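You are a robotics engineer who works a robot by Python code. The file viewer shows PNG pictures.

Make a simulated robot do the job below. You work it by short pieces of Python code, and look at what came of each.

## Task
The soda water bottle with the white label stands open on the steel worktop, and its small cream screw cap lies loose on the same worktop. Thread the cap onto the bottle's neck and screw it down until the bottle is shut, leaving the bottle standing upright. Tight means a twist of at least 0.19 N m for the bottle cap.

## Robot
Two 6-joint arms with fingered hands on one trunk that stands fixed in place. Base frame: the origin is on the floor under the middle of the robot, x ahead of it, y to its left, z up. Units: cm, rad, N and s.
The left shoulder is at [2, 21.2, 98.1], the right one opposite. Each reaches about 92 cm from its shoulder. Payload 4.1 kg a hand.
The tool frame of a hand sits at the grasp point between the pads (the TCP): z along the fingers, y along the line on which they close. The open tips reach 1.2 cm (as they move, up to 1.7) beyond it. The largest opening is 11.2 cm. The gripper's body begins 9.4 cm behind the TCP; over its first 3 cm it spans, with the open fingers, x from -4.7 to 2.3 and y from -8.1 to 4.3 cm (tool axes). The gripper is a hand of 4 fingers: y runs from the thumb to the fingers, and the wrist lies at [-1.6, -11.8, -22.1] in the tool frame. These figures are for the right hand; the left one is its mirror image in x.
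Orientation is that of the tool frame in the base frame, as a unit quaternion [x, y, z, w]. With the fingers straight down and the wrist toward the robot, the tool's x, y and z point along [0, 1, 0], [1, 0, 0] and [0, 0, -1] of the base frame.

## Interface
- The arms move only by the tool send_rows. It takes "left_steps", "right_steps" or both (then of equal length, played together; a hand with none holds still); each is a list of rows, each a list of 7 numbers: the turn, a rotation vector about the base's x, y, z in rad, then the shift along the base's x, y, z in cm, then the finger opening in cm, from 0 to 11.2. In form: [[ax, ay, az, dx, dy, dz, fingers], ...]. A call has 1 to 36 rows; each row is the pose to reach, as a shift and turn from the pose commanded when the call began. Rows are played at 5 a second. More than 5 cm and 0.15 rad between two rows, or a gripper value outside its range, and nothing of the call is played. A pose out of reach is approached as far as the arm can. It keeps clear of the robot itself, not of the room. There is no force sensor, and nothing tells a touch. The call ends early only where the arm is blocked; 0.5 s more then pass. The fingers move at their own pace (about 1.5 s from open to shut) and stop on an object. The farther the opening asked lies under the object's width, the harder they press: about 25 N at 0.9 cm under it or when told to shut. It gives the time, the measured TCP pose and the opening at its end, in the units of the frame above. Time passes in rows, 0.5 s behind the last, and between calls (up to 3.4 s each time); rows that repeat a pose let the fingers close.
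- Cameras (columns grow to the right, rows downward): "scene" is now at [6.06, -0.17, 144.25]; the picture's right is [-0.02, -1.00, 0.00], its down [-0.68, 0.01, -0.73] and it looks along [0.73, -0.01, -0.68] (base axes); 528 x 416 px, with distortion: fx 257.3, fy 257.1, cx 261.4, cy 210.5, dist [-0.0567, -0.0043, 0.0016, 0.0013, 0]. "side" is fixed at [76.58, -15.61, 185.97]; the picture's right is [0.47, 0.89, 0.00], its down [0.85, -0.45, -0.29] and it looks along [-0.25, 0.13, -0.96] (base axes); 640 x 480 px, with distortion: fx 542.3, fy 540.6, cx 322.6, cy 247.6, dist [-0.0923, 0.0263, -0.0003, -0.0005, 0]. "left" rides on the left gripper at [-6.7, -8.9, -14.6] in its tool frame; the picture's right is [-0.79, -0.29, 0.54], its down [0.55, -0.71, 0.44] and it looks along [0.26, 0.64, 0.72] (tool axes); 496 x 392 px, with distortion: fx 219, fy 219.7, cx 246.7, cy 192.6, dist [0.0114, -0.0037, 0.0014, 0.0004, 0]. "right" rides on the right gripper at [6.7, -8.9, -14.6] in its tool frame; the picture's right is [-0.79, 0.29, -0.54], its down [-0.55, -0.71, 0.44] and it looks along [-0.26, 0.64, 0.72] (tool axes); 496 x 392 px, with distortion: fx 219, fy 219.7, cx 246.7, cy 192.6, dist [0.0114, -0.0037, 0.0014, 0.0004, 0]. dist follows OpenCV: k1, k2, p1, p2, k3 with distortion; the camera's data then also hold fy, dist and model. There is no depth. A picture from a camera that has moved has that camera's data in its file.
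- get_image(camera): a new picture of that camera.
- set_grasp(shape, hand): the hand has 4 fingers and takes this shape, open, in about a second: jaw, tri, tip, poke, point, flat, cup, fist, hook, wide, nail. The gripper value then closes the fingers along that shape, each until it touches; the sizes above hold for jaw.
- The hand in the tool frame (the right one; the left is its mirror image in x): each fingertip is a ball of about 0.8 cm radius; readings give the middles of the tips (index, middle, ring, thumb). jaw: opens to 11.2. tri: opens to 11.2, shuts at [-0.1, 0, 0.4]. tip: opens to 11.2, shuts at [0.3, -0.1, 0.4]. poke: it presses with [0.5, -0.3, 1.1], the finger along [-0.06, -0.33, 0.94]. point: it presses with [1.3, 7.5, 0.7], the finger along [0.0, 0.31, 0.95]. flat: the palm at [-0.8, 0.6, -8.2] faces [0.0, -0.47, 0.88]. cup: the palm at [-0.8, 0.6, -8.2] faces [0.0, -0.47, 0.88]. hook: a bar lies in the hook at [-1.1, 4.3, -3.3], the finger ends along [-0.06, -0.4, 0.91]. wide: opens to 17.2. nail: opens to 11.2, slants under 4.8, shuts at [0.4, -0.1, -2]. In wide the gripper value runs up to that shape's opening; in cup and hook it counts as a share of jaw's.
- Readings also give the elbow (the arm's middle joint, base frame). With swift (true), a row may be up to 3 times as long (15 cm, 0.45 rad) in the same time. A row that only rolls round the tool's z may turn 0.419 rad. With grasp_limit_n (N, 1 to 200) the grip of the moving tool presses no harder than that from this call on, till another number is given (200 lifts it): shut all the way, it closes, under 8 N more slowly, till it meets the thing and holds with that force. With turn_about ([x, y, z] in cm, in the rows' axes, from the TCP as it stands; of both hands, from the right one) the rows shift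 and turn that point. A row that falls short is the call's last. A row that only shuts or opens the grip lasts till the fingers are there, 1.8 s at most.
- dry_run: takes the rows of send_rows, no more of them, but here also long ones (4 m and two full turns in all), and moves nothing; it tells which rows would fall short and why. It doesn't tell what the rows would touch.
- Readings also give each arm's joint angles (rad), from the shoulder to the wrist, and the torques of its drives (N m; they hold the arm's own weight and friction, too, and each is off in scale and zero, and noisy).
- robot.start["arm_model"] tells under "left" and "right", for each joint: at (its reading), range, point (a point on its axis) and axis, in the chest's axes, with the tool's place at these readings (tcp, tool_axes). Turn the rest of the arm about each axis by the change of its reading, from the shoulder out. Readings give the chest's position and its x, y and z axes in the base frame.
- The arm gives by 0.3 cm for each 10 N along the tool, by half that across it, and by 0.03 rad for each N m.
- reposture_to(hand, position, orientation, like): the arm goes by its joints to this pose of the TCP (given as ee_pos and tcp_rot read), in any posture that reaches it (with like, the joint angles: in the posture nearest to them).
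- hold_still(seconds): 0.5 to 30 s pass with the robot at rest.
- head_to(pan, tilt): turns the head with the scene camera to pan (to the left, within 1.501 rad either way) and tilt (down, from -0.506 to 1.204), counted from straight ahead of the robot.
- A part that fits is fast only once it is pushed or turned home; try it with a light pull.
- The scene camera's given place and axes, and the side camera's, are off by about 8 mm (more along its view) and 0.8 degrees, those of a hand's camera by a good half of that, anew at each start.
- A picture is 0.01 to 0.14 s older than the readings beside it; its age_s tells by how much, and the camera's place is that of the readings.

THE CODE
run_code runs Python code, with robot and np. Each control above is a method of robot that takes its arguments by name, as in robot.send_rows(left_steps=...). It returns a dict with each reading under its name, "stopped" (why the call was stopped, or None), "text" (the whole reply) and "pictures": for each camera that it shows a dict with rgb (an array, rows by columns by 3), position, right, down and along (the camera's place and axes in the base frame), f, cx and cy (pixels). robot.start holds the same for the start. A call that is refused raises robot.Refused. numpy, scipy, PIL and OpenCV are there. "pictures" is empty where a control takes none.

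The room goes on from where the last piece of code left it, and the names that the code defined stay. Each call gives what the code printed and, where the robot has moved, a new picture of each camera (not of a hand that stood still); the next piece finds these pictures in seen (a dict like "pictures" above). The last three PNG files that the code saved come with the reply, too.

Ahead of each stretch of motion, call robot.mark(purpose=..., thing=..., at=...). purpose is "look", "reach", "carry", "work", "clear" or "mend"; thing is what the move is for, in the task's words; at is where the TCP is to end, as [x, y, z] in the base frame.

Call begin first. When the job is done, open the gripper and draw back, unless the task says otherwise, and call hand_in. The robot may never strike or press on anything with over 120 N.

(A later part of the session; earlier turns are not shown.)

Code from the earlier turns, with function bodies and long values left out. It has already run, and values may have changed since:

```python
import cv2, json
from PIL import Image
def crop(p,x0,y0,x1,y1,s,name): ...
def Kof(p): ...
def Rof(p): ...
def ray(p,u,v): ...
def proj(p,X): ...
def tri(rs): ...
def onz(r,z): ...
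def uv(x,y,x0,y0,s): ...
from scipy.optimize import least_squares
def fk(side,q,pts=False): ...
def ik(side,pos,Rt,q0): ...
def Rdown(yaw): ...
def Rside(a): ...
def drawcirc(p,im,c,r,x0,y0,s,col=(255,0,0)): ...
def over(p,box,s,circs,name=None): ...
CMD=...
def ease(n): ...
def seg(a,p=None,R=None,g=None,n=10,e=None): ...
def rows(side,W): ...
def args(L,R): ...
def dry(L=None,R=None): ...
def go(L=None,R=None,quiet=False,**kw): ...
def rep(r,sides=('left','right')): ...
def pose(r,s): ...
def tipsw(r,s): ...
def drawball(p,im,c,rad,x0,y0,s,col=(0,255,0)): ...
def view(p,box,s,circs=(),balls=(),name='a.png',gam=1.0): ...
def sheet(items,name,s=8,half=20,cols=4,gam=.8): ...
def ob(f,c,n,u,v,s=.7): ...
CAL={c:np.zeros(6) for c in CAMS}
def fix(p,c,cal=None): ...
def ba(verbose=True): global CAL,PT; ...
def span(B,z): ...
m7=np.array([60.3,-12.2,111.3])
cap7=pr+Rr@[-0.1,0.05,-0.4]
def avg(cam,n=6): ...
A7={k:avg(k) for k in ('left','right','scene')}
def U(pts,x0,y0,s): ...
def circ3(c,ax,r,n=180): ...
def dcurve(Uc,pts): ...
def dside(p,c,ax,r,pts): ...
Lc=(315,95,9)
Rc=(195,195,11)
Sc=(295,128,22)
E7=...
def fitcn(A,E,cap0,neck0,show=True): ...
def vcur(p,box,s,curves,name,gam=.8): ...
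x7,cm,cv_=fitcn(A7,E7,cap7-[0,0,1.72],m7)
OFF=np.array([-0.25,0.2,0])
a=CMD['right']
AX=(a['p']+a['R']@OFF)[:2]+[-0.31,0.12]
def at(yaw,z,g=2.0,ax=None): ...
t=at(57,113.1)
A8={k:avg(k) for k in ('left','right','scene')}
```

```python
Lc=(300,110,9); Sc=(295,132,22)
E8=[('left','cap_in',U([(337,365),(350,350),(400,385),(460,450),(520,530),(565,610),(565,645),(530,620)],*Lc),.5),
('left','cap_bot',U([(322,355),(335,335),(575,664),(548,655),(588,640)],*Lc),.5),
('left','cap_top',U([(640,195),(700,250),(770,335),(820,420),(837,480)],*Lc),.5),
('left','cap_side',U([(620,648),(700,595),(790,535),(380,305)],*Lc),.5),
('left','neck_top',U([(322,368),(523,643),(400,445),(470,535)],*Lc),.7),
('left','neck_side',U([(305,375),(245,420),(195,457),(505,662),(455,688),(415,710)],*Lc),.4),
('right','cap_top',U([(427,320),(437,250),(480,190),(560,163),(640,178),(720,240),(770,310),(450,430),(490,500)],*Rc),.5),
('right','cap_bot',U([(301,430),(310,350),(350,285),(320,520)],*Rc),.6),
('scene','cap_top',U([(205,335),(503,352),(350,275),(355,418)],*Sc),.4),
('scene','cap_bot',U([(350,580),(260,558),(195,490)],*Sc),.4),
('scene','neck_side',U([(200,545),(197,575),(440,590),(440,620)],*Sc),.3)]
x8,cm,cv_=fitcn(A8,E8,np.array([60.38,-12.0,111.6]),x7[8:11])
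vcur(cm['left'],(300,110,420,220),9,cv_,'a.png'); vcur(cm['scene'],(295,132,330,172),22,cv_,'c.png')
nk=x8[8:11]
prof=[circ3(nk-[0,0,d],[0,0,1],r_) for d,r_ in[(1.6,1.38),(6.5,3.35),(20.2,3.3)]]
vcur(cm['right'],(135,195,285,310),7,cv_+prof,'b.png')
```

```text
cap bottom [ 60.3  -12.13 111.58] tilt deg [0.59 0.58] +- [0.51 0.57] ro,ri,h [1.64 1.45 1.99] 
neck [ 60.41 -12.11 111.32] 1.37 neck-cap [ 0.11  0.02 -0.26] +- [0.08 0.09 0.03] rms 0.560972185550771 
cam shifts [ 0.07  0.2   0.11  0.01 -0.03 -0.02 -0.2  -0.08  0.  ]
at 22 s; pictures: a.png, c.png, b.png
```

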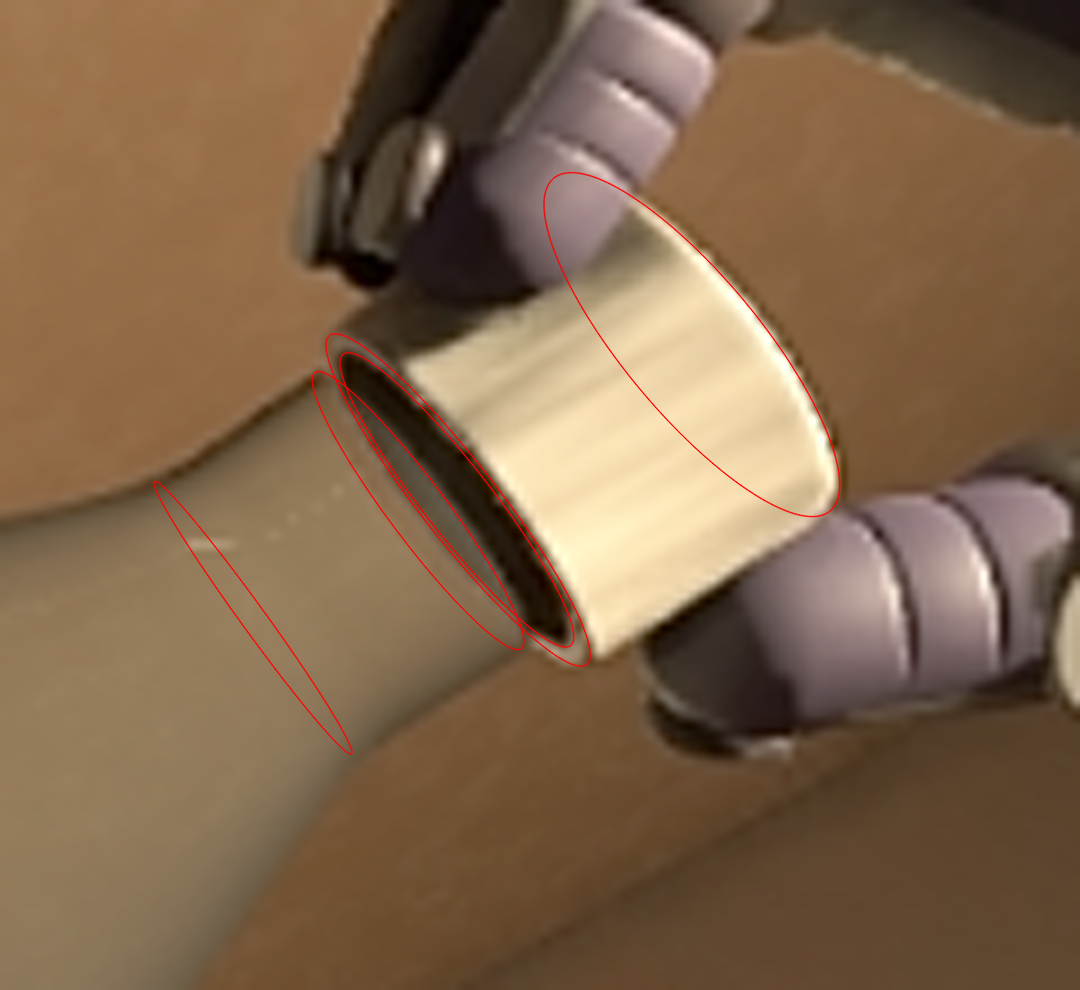

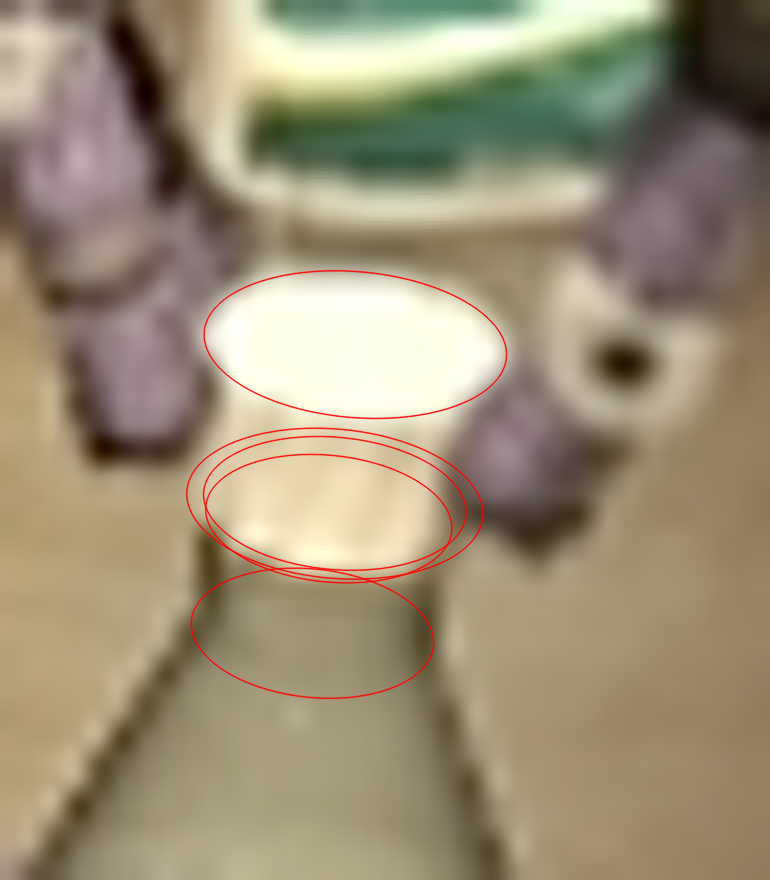

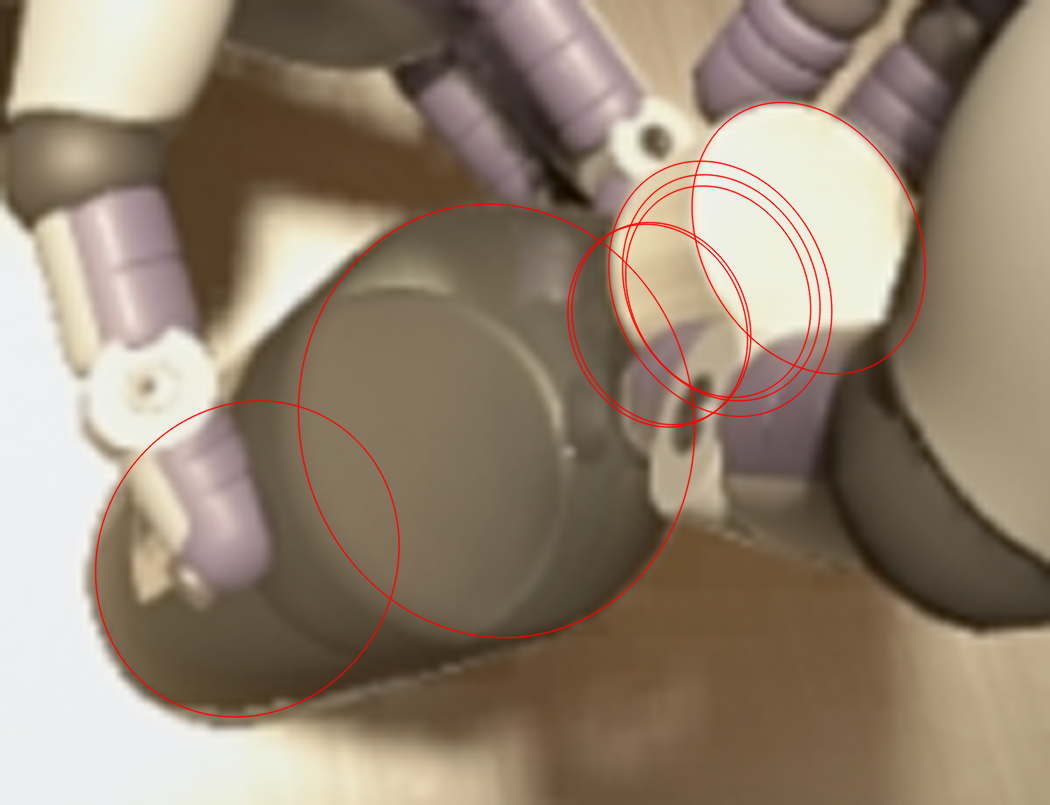

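```python
AX=AX+[0.08,0.05]
W=[at(57,z) for z in (113.05,112.85,112.55,112.2,111.85,111.6,111.45)]
r9=go(R=W); rep(r9,['left'])
A9={k:avg(k,4) for k in ('left',)}
cb=x8[0:3]+[0.08,0.05,-1.65]
cur=[circ3(cb,[0,0,1],1.63),circ3(cb+[0,0,1.99],[0,0,1],1.63),circ3(nk,[0,0,1],1.37),circ3(nk-[0,0,1.5],[0,0,1],1.37)]
pl=dict(cm['left']); pl['rgb']=A9['left']['rgb']
vcur(pl,(285,115,405,225),9,cur,'a.png')
```

```text
t 23.1
right [ 59.93 -12.15 112.3 ] dp [-0.14 -0.08  0.85] drot(mrad) [ 0.21 -6.32 -4.27] open 2.92
   tips [[0.79, 2.12, 0.41], [-1.1, 2.29, 0.41], [-2.65, -2.4, -6.32], [-0.1, -1.82, 0.16]] 
   q [-0.318, 0.688, 0.0, 0.696, 0.086, 1.367, -0.738] tau [-4.55, -7.69, 0.02, -0.66, -0.1, 0.8, -0.04]
t 23.1
left [ 60.18 -12.19 102.1 ] dp [-0.12  0.01  0.05] drot(mrad) [ 0.35 -3.99  1.72] open 5.39
   tips [[-0.95, 3.63, 0.46], [1.1, 3.7, 0.5], [3.3, 3.67, 0.06], [0.03, -3.77, 0.3]] 
   q [-0.199, 0.852, 0.0, 1.752, 2.466, 0.888, -1.499] tau [-8.36, -17.16, 0.25, -5.11, 0.94, 1.82, 0.09]
at 23 s; pictures: scene, right, side, a.png
```

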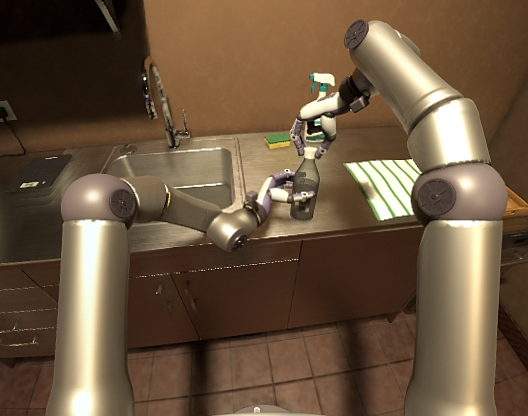

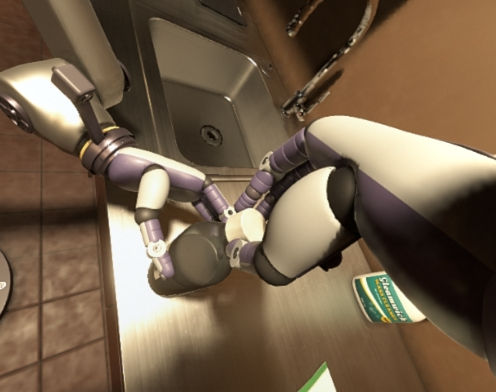

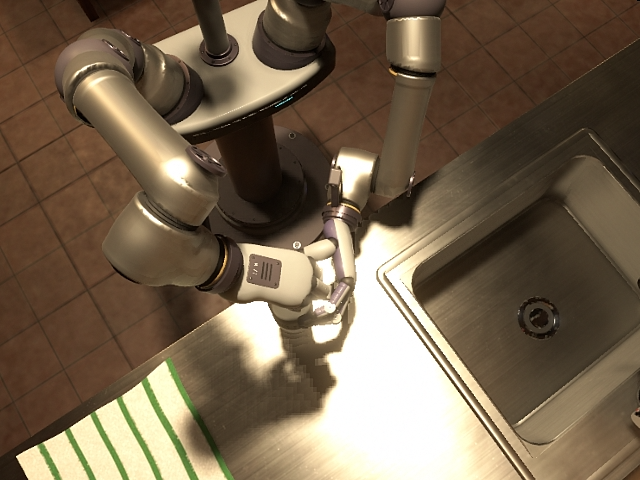

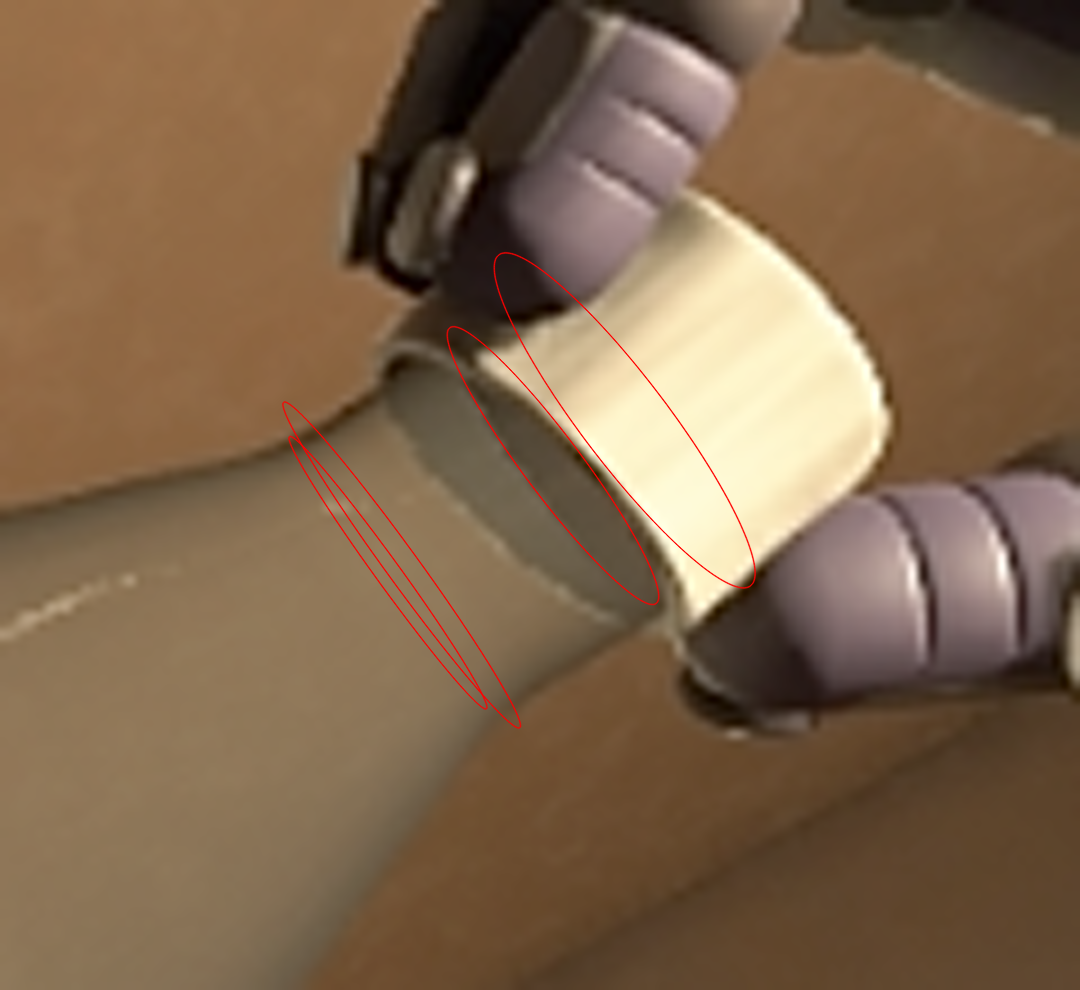

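```python
A9={k:avg(k) for k in ('left','right','scene')}
view(A9['left'],(315,125,395,195),13,name='a.png',gam=.7)
view(A9['right'],(195,195,285,285),11,name='b.png',gam=1.2)
_=view(A9['scene'],(295,132,330,172),22,name='c.png',gam=1.1)
```

```text
at 23 s; pictures: a.png, b.png, c.png
```

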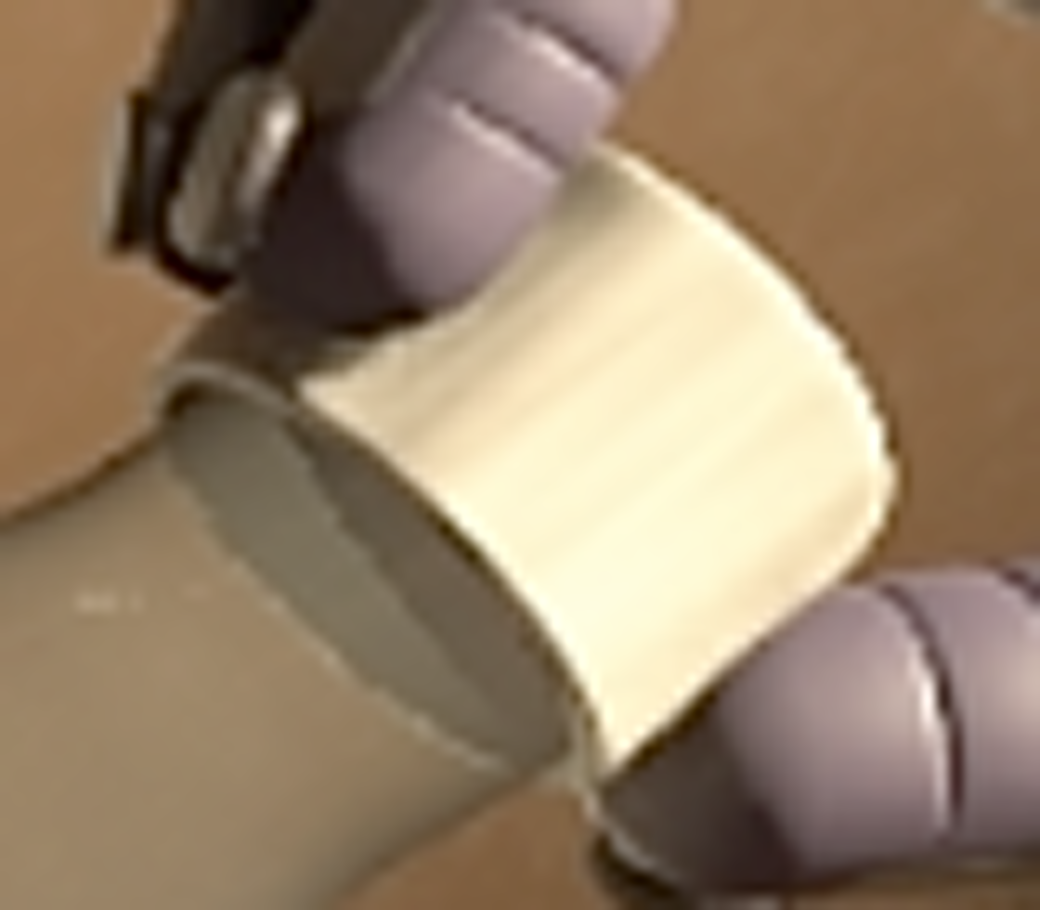

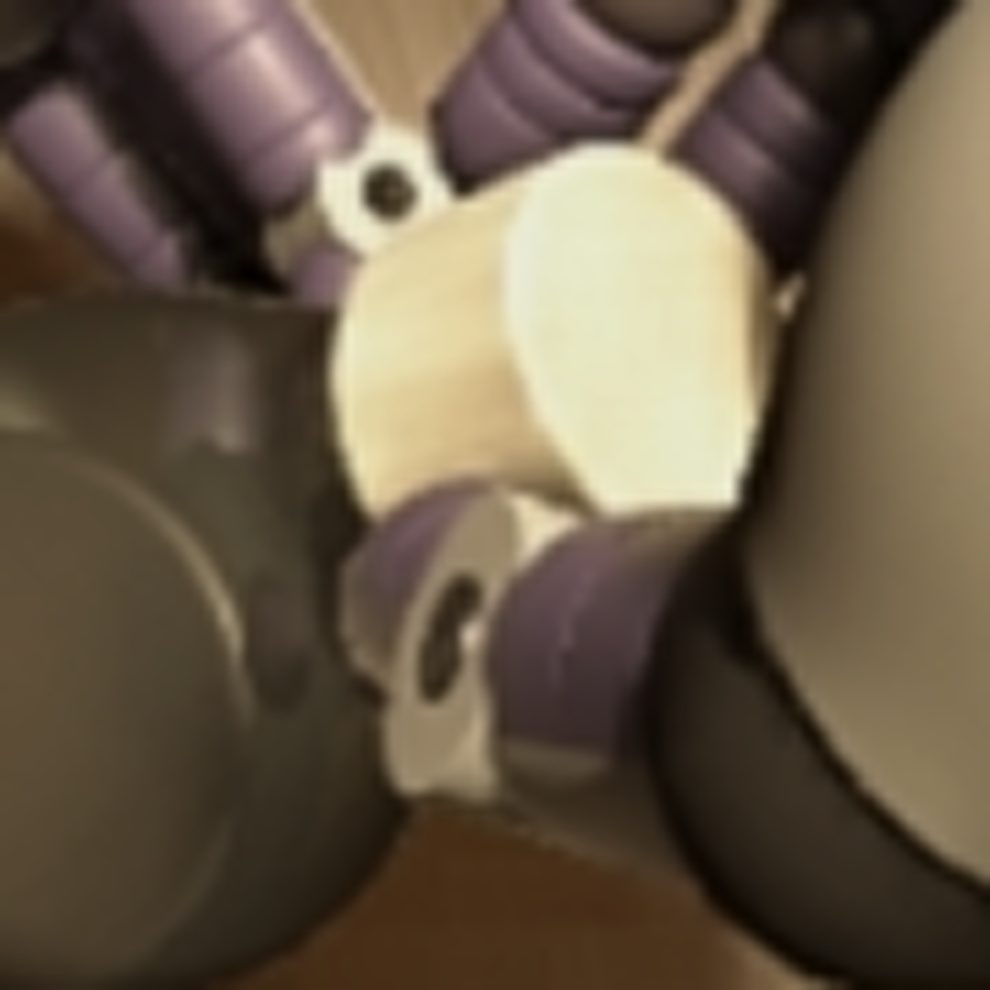

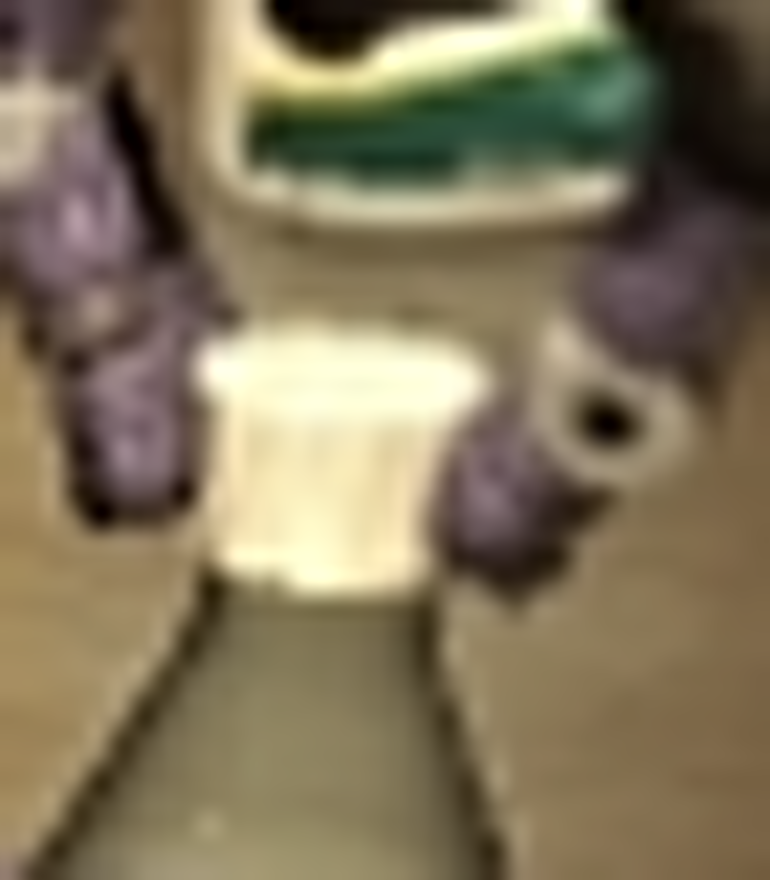

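```python
Lc=(315,125,13)
E9=[('left','cap_in',U([(163,410),(195,385),(260,402),(380,470),(480,555),(555,670),(572,735),(205,500),(300,610),(400,700),(490,760)],*Lc),.6),
('left','cap_bot',U([(148,400),(172,362),(575,795),(600,790)],*Lc),.7),
('left','cap_top',U([(610,145),(700,200),(790,285),(865,390),(893,470),(885,520)],*Lc),.5),
('left','cap_side',U([(640,750),(740,660),(830,585),(200,322)],*Lc),.5),
('left','neck_top',U([(310,470),(390,580),(480,680)],*Lc),.9),
('left','neck_side',U([(140,437),(90,470),(520,790),(470,812),(420,835)],*Lc),.4),
('right','cap_top',U([(507,280),(520,200),(560,158),(610,142),(690,175),(750,240),(530,400),(580,490)],*Rc),.5),
('right','cap_bot',U([(332,370),(345,295),(340,450),(365,510)],*Rc),.6),
('right','cap_side',U([(420,225),(480,192)],*Rc),.6),
('scene','cap_top',U([(195,365),(485,385),(340,330),(340,420)],*Sc),.4),
('scene','cap_bot',U([(350,597),(260,582)],*Sc),.4)]
import inspect
def fit2(A,E,x0,tp=.5):
    cams=['left','right','scene']
    def parts(x):
        ax=np.array([x[3],x[4],1]); ax/=np.linalg.norm(ax); return x[0:3],ax,x[5:8]
    def cam(x,c):
        i=cams.index(c); return fix(A[c],c,{c:CAL[c]+np.r_[x[8+3*i:11+3*i],0,0,0]})
    def f(x):
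        cb,ax,nk=parts(x); res=[]
        for c,k,pts,s in E:
            p=cam(x,c)
            if k=='cap_in': d=dcurve(proj(p,circ3(cb,ax,1.445)),pts)
            elif k=='cap_bot': d=dcurve(proj(p,circ3(cb,ax,1.63)),pts)
            elif k=='cap_top': d=dcurve(proj(p,circ3(cb+1.985*ax,ax,1.63)),pts)
            elif k=='cap_side': d=dside(p,cb,ax,1.63,pts)
            elif k=='neck_top': d=dcurve(proj(p,circ3(nk,[0,0,1],1.365)),pts)
            elif k=='neck_side': d=dside(p,nk,[0,0,1],1.365,pts)
            res+=list(d/s)
        res+=list((x[8:]-[.08,.19,.13,0,0,0,-.22,-.1,0])/np.repeat([.1,.12,.05],3))+list((nk-[60.39,-12.05,111.33])/[.1,.1,.05])
        return np.array(res)
    r=least_squares(f,np.r_[x0,60.39,-12.05,111.33,.08,.19,.13,0,0,0,-.22,-.1,0]); x=r.x; cb,ax,nk=parts(x)
    print('cap bottom',cb,'tilt deg',np.degrees(np.arcsin(ax[:2])),'neck',nk,'neck-cap',nk-cb,'rms',np.sqrt(np.mean(r.fun**2)),x[8:])
    return x,{c:cam(x,c) for c in cams if c in A},[circ3(cb,ax,1.63),circ3(cb,ax,1.445),circ3(cb+1.985*ax,ax,1.63),circ3(nk,[0,0,1],1.365)]
x9,cm9,cv_=fit2(A9,E9,[60.4,-12.1,111.0,.2,-.05])
vcur(cm9['left'],(315,125,395,195),13,cv_,'a.png'); vcur(cm9['right'],(195,195,285,285),11,cv_,'b.png')
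```

```text
cap bottom [ 60.29 -12.07 111.01] tilt deg [12.22 -0.9 ] neck [ 60.29 -12.1  111.32] neck-cap [-0.01 -0.03  0.31] rms 0.5939441885793655 [ 0.03  0.03  0.17  0.03 -0.02 -0.04 -0.21 -0.09  0.  ]
at 23 s; pictures: a.png, b.png
```

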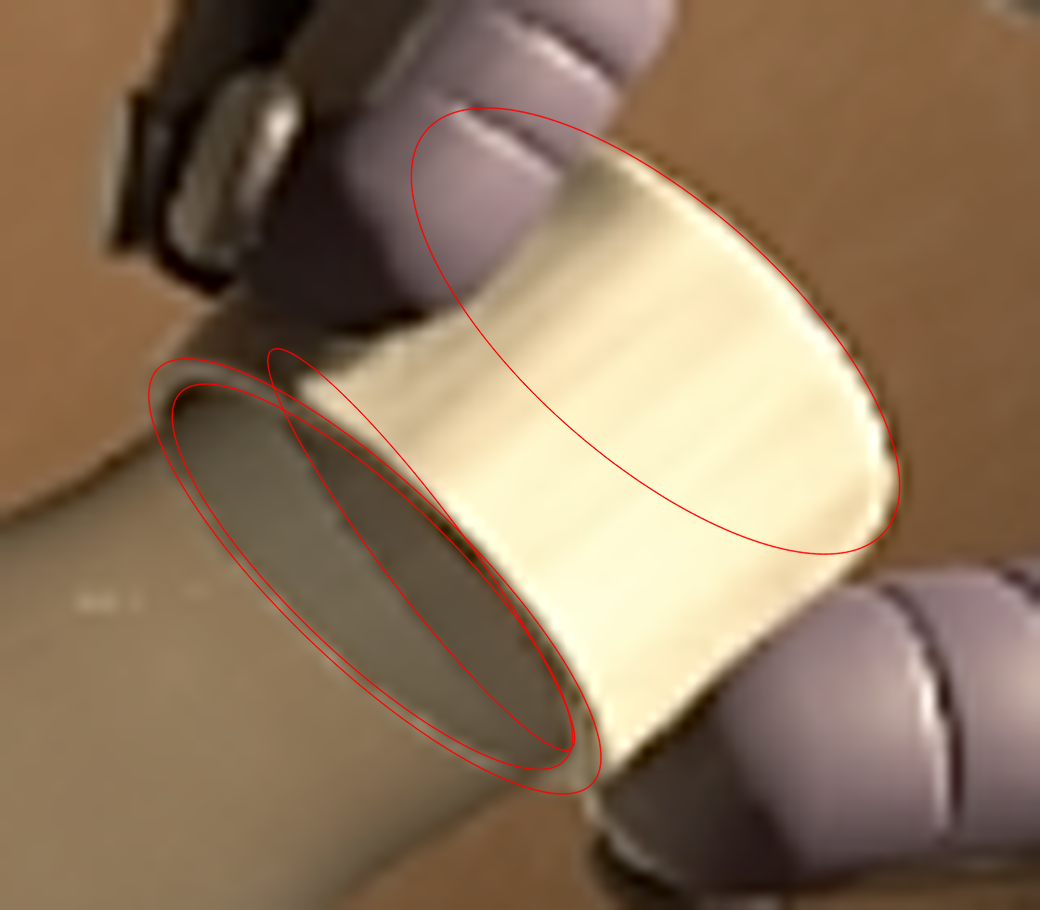

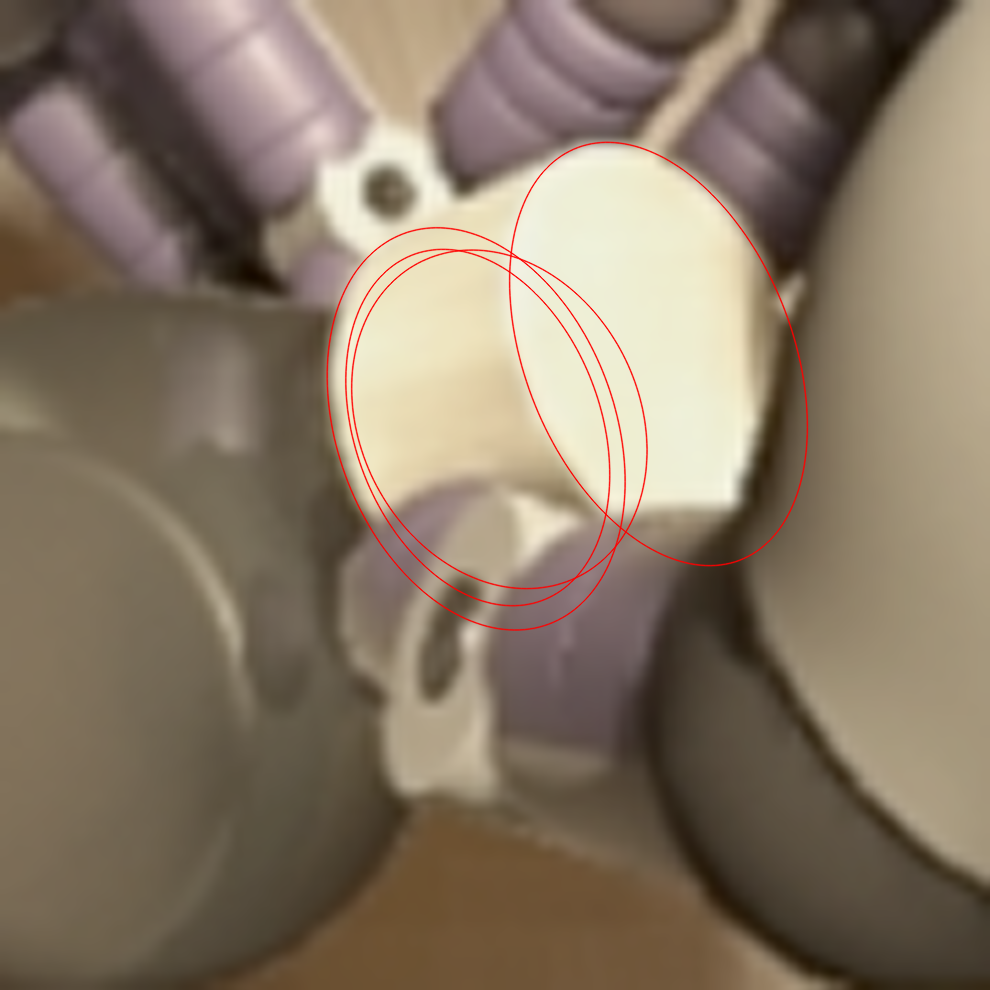

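```python
robot.mark(purpose='mend',thing='cream screw cap caught on the lip of the neck',at=[59.85,-12.07,111.9])
W=[at(57,z,ax=AX+[dx,0]) for z,dx in ((111.8,-.05),(112.05,-.15),(112.1,-.25),(112.0,-.27))]
r10=go(R=W); rep(r10,['left'])
A10={k:avg(k,4) for k in ('left','right')}
vcur(dict(cm9['left'],rgb=A10['left']['rgb']),(305,125,395,205),11,cv_,'a.png'); vcur(dict(cm9['right'],rgb=A10['right']['rgb']),(195,195,285,285),11,cv_[:3],'b.png')
```

```text
t 24.4
right [ 59.79 -12.13 111.99] dp [-0.01 -0.06 -0.01] drot(mrad) [ 0.    0.   -4.27] open 2.72
   tips [[0.81, 2.03, 0.39], [-1.1, 2.14, 0.41], [-2.76, -2.5, -6.31], [0.18, -2.0, 0.15]] 
   q [-0.319, 0.679, 0.0, 0.721, 0.087, 1.354, -0.737] tau [-7.21, -17.1, -0.02, -5.57, 0.24, -0.34, 0.08]
t 24.4
left [ 60.19 -12.17 102.11] dp [-0.11  0.03  0.06] drot(mrad) [ 0.35 -3.99  1.72] open 5.39
   tips [[-0.95, 3.63, 0.46], [1.1, 3.7, 0.5], [3.3, 3.67, 0.06], [0.03, -3.77, 0.3]] 
   q [-0.199, 0.852, 0.0, 1.754, 2.466, 0.888, -1.499] tau [-8.84, -16.35, 0.1, -4.92, 0.9, 1.73, 0.0]
at 24 s; pictures: scene, side, a.png, b.png
```

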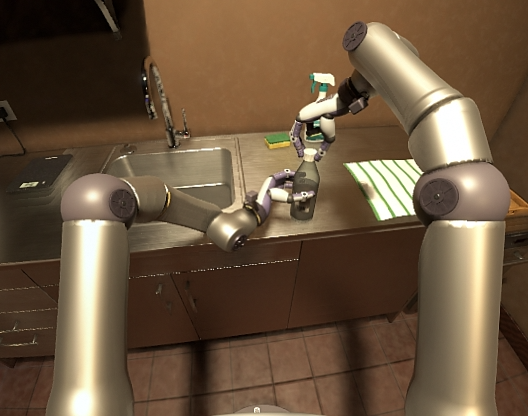

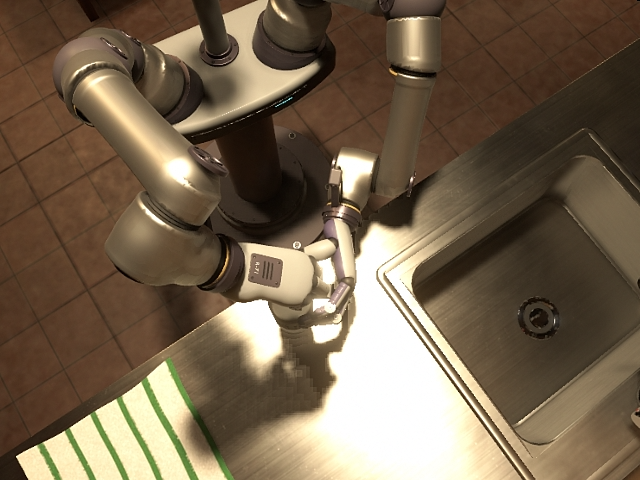

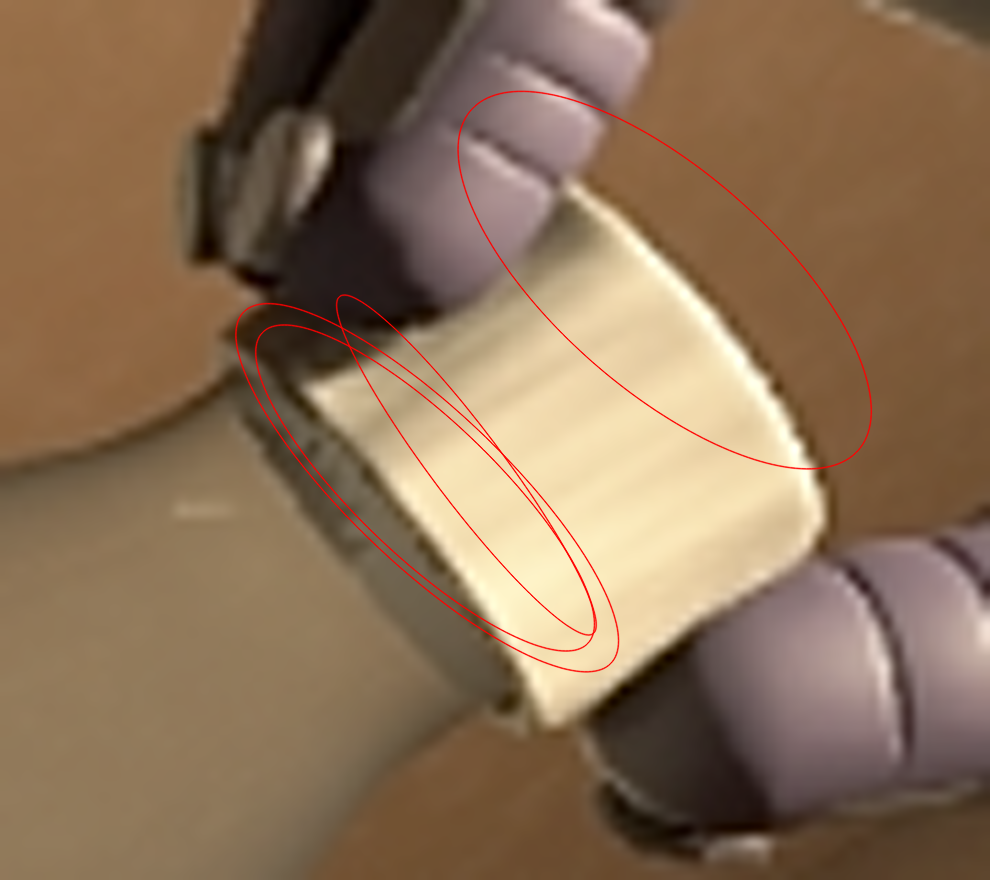

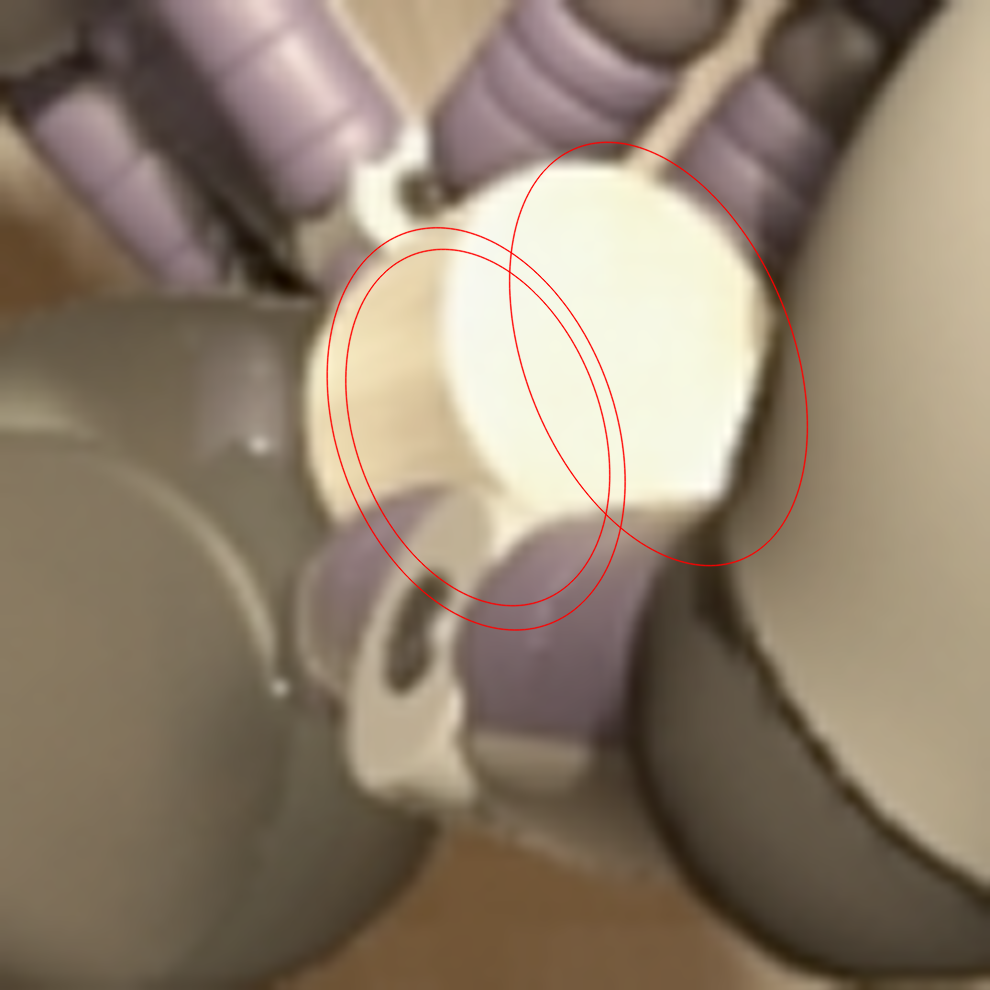

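```python
AX=AX+[-0.18,0]
robot.mark(purpose='carry',thing='cream screw cap onto the bottle neck',at=[59.9,-12.07,111.4])
W=[at(57,z) for z in (111.85,111.6,111.4)]
r11=go(R=W)
def look(name='a.png',zs=()):
    A=avg('left',4); p=dict(cm9['left'],rgb=A['rgb']); nk=x9[5:8]
    cur=[circ3(nk,[0,0,1],1.365)]
    for z in zs: cur+=[circ3(np.r_[nk[:2],z],[0,0,1],1.63),circ3(np.r_[nk[:2],z+1.985],[0,0,1],1.63)]
    vcur(p,(300,130,390,215),11,cur,name); return p
L11=look(zs=[109.9])
```

```text
t 25.3
right [ 59.82 -12.11 111.43] dp [-0.07 -0.04  0.03] drot(mrad) [ 0.    0.   -4.27] open 2.75
   tips [[0.75, 2.11, 0.38], [-1.12, 2.09, 0.28], [-2.75, -2.4, -6.24], [0.07, -1.96, 0.23]] 
   q [-0.314, 0.674, 0.0, 0.752, 0.089, 1.33, -0.744] tau [-6.63, -17.08, -0.09, -5.85, 0.09, -0.45, 0.03]
at 25 s; pictures: scene, right, side, a.png
```

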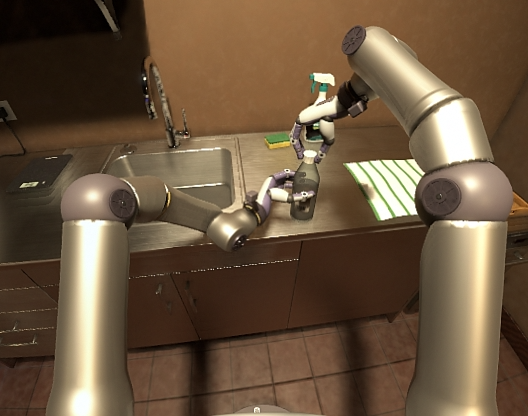

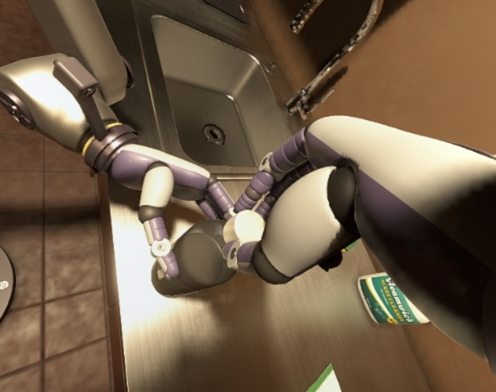

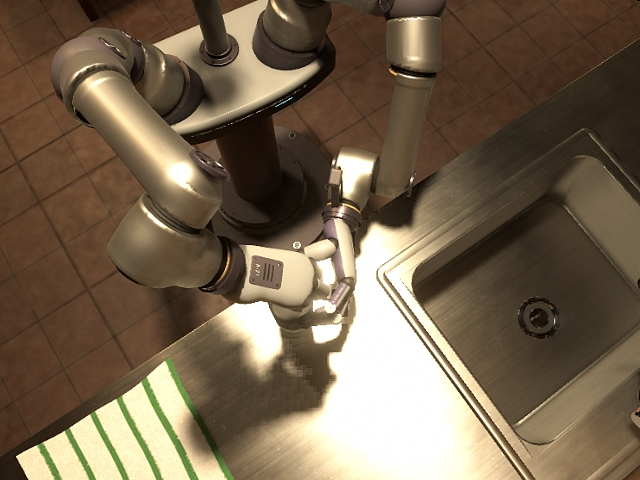

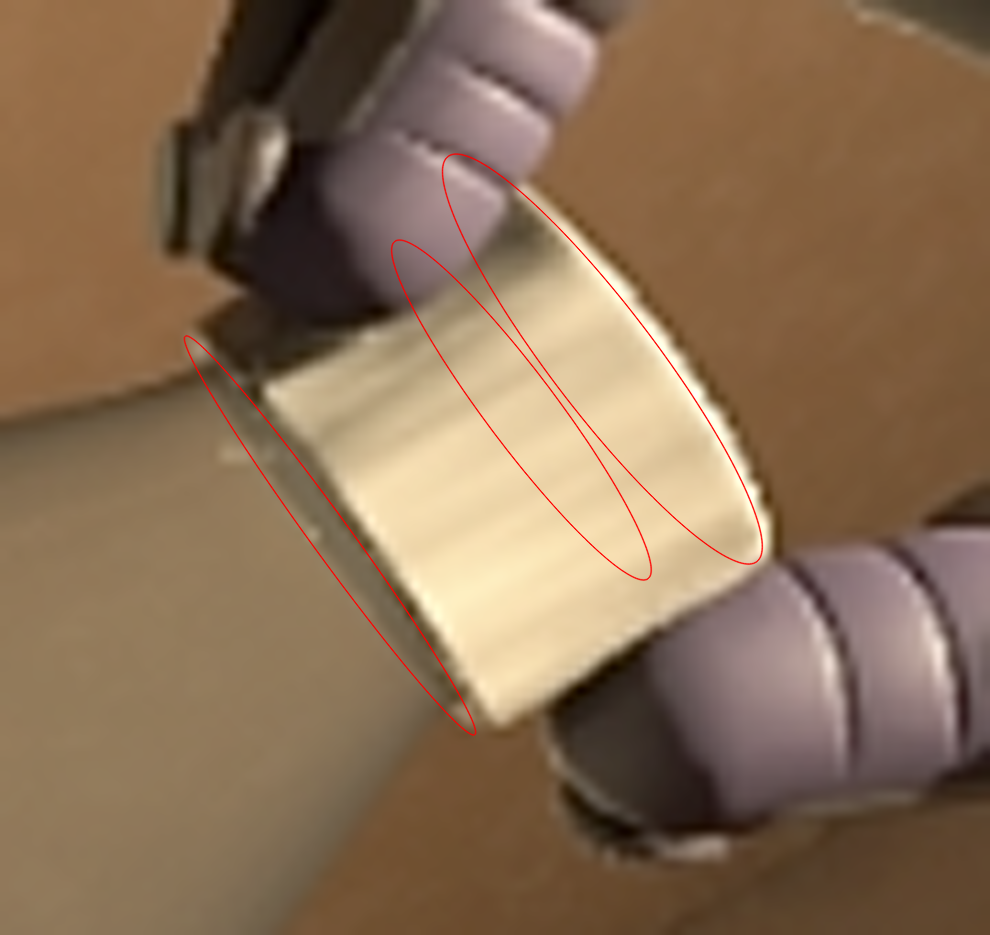

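```python
W=[at(57,z) for z in (111.2,111.05)]
r12=go(R=W)
L12=look(zs=[109.7])
```

```text
t 26.1
right [ 59.86 -12.12 111.42] dp [-0.03 -0.05  0.37] drot(mrad) [ 2.7  -4.97 -4.27] open 2.88
   tips [[0.88, 2.02, 0.33], [-1.12, 2.09, 0.28], [-2.75, -2.4, -6.24], [0.07, -1.96, 0.23]] 
   q [-0.314, 0.668, 0.0, 0.768, 0.091, 1.316, -0.747] tau [-5.82, -14.18, -0.03, -4.22, -0.17, -0.45, 0.0]
at 26 s; pictures: scene, side, a.png
```

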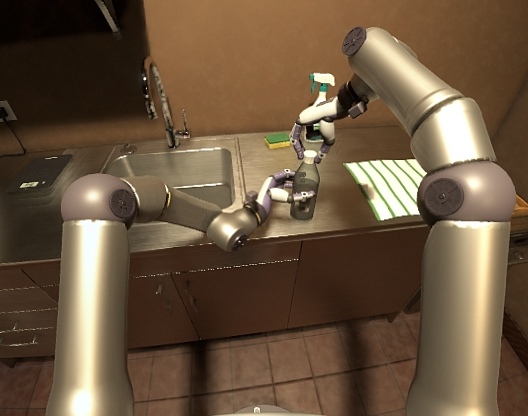

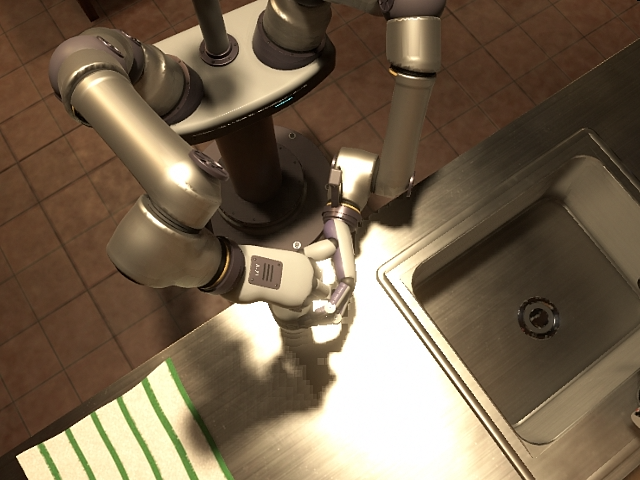

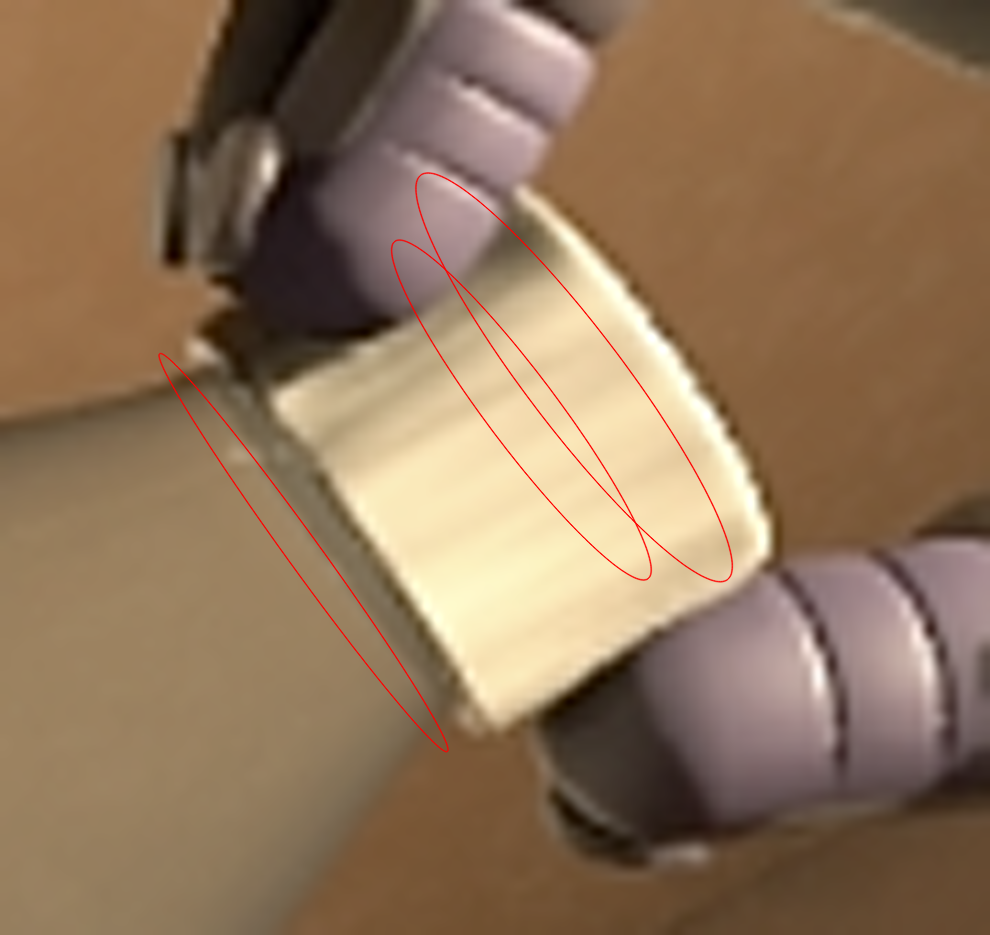

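```python
OFF=np.array([-0.21,0.17,0]); AX=np.array([60.17,-12.06])
def trap(n,k=2):
    v=np.ones(n); 
    for i in range(k): v[i]=v[-1-i]=(i+1)/(k+1)
    return np.cumsum(v)/v.sum()
def stroke(y0,y1,z0,z1,g=2.0):
    n=int(np.ceil(abs(np.radians(y1-y0))/0.146))+2
    return [at(y0+(y1-y0)*s,z0+(z1-z0)*s,g) for s in trap(n)]
W=stroke(57,-68,111.1,111.02)
d=robot.dry_run(**args(None,W)); print(d['text'][:300])
if 'every row is in reach' in d['text']:
    robot.mark(purpose='work',thing='cream screw cap',at=[float(v) for v in W[-1]['p']])
    r13=go(R=W); rep(r13,['left'])
    L13=look(zs=[109.85])
```

```text
every row is in reach
right fingertips at the last pose, as now bent (base frame): [[61.7, -13.4, 110.8], [60.0, -14.2, 110.8], [56.8, -10.6, 117.4], [59.6, -9.9, 110.8]]
t 30.0
right [ 60.42 -11.78 111.15] dp [0.12 0.04 0.13] drot(mrad) [-1.2  -4.31  4.54] open 2.68
   tips [[0.88, 2.02, 0.39], [-1.06, 2.18, 0.4], [-2.75, -2.4, -6.24], [-0.02, -2.01, 0.33]] 
   q [-0.59, 0.922, 0.0, 0.719, -0.944, 1.785, 1.649] tau [-6.25, -16.16, -0.08, -4.67, -0.63, 0.81, -0.11]
t 30.0
left [ 60.18 -12.2  102.13] dp [-0.12  0.    0.08] drot(mrad) [-0.91 -1.08 -1.36] open 5.38
   tips [[-0.95, 3.63, 0.46], [1.1, 3.7, 0.5], [3.22, 3.66, -0.01], [0.03, -3.77, 0.3]] 
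   q [-0.199, 0.852, 0.0, 1.752, 2.466, 0.888, -1.497] tau [-7.58, -15.92, 0.02, -4.83, 0.92, 1.43, -0.05]
at 30 s; pictures: scene, right, side, a.png
```

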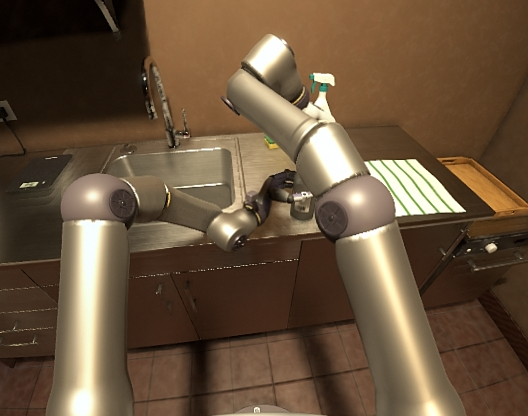

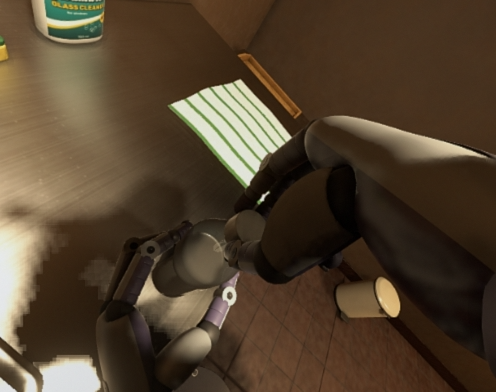

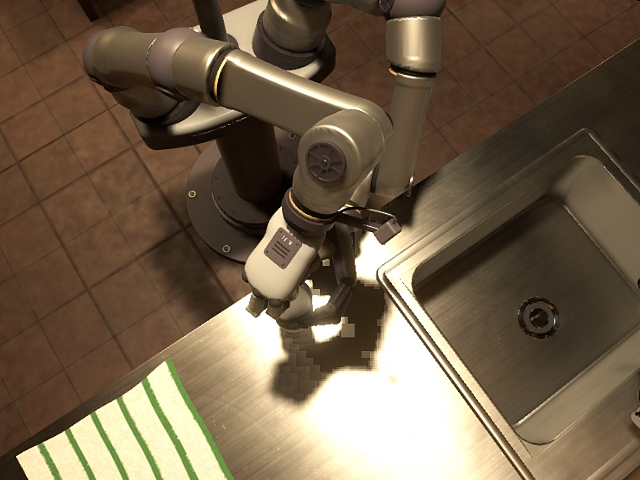

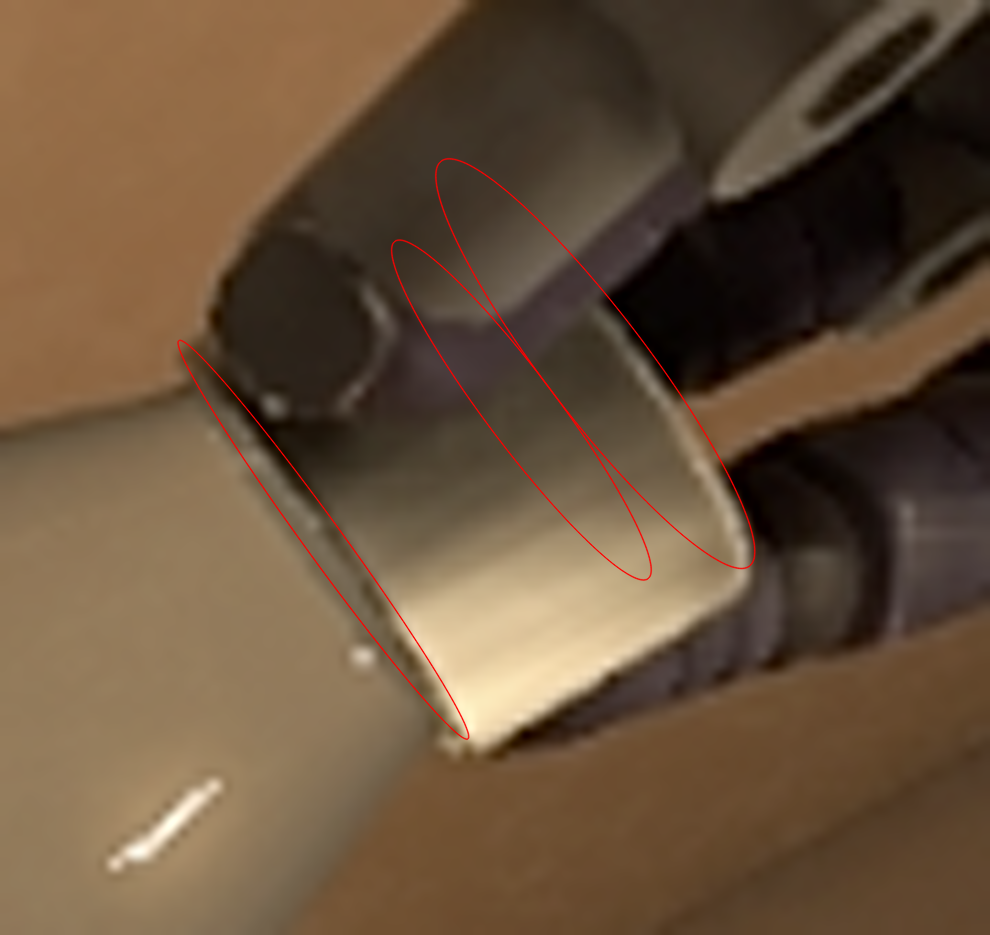

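```python
robot.mark(purpose='work',thing='cream screw cap (new grip for the next turn)',at=[59.9,-12.1,111.25])
W=seg(CMD['right'],g=4.8,n=1)+stroke(-68,58,111.15,111.25,g=4.8)
r14=go(R=W)
L14=look(zs=[109.8])
print(AX, at(58,111.25)['p'])
```

```text
t 35.1
right [ 59.96 -12.27 111.17] dp [ 0.06 -0.18 -0.08] drot(mrad) [ 2.47  1.37 -0.84] open 4.9
   tips [[0.91, 3.18, 0.41], [-1.05, 3.18, 0.44], [-2.74, -2.23, -4.66], [0.08, -3.3, 0.32]] 
   q [-0.309, 0.686, 0.0, 0.73, 0.103, 1.351, -0.766] tau [-6.4, -17.33, -0.13, -6.2, 0.0, -0.51, 0.06]
[ 60.17 -12.06] [ 59.9  -12.09 111.25]
at 35 s; pictures: scene, right, side, a.png
```

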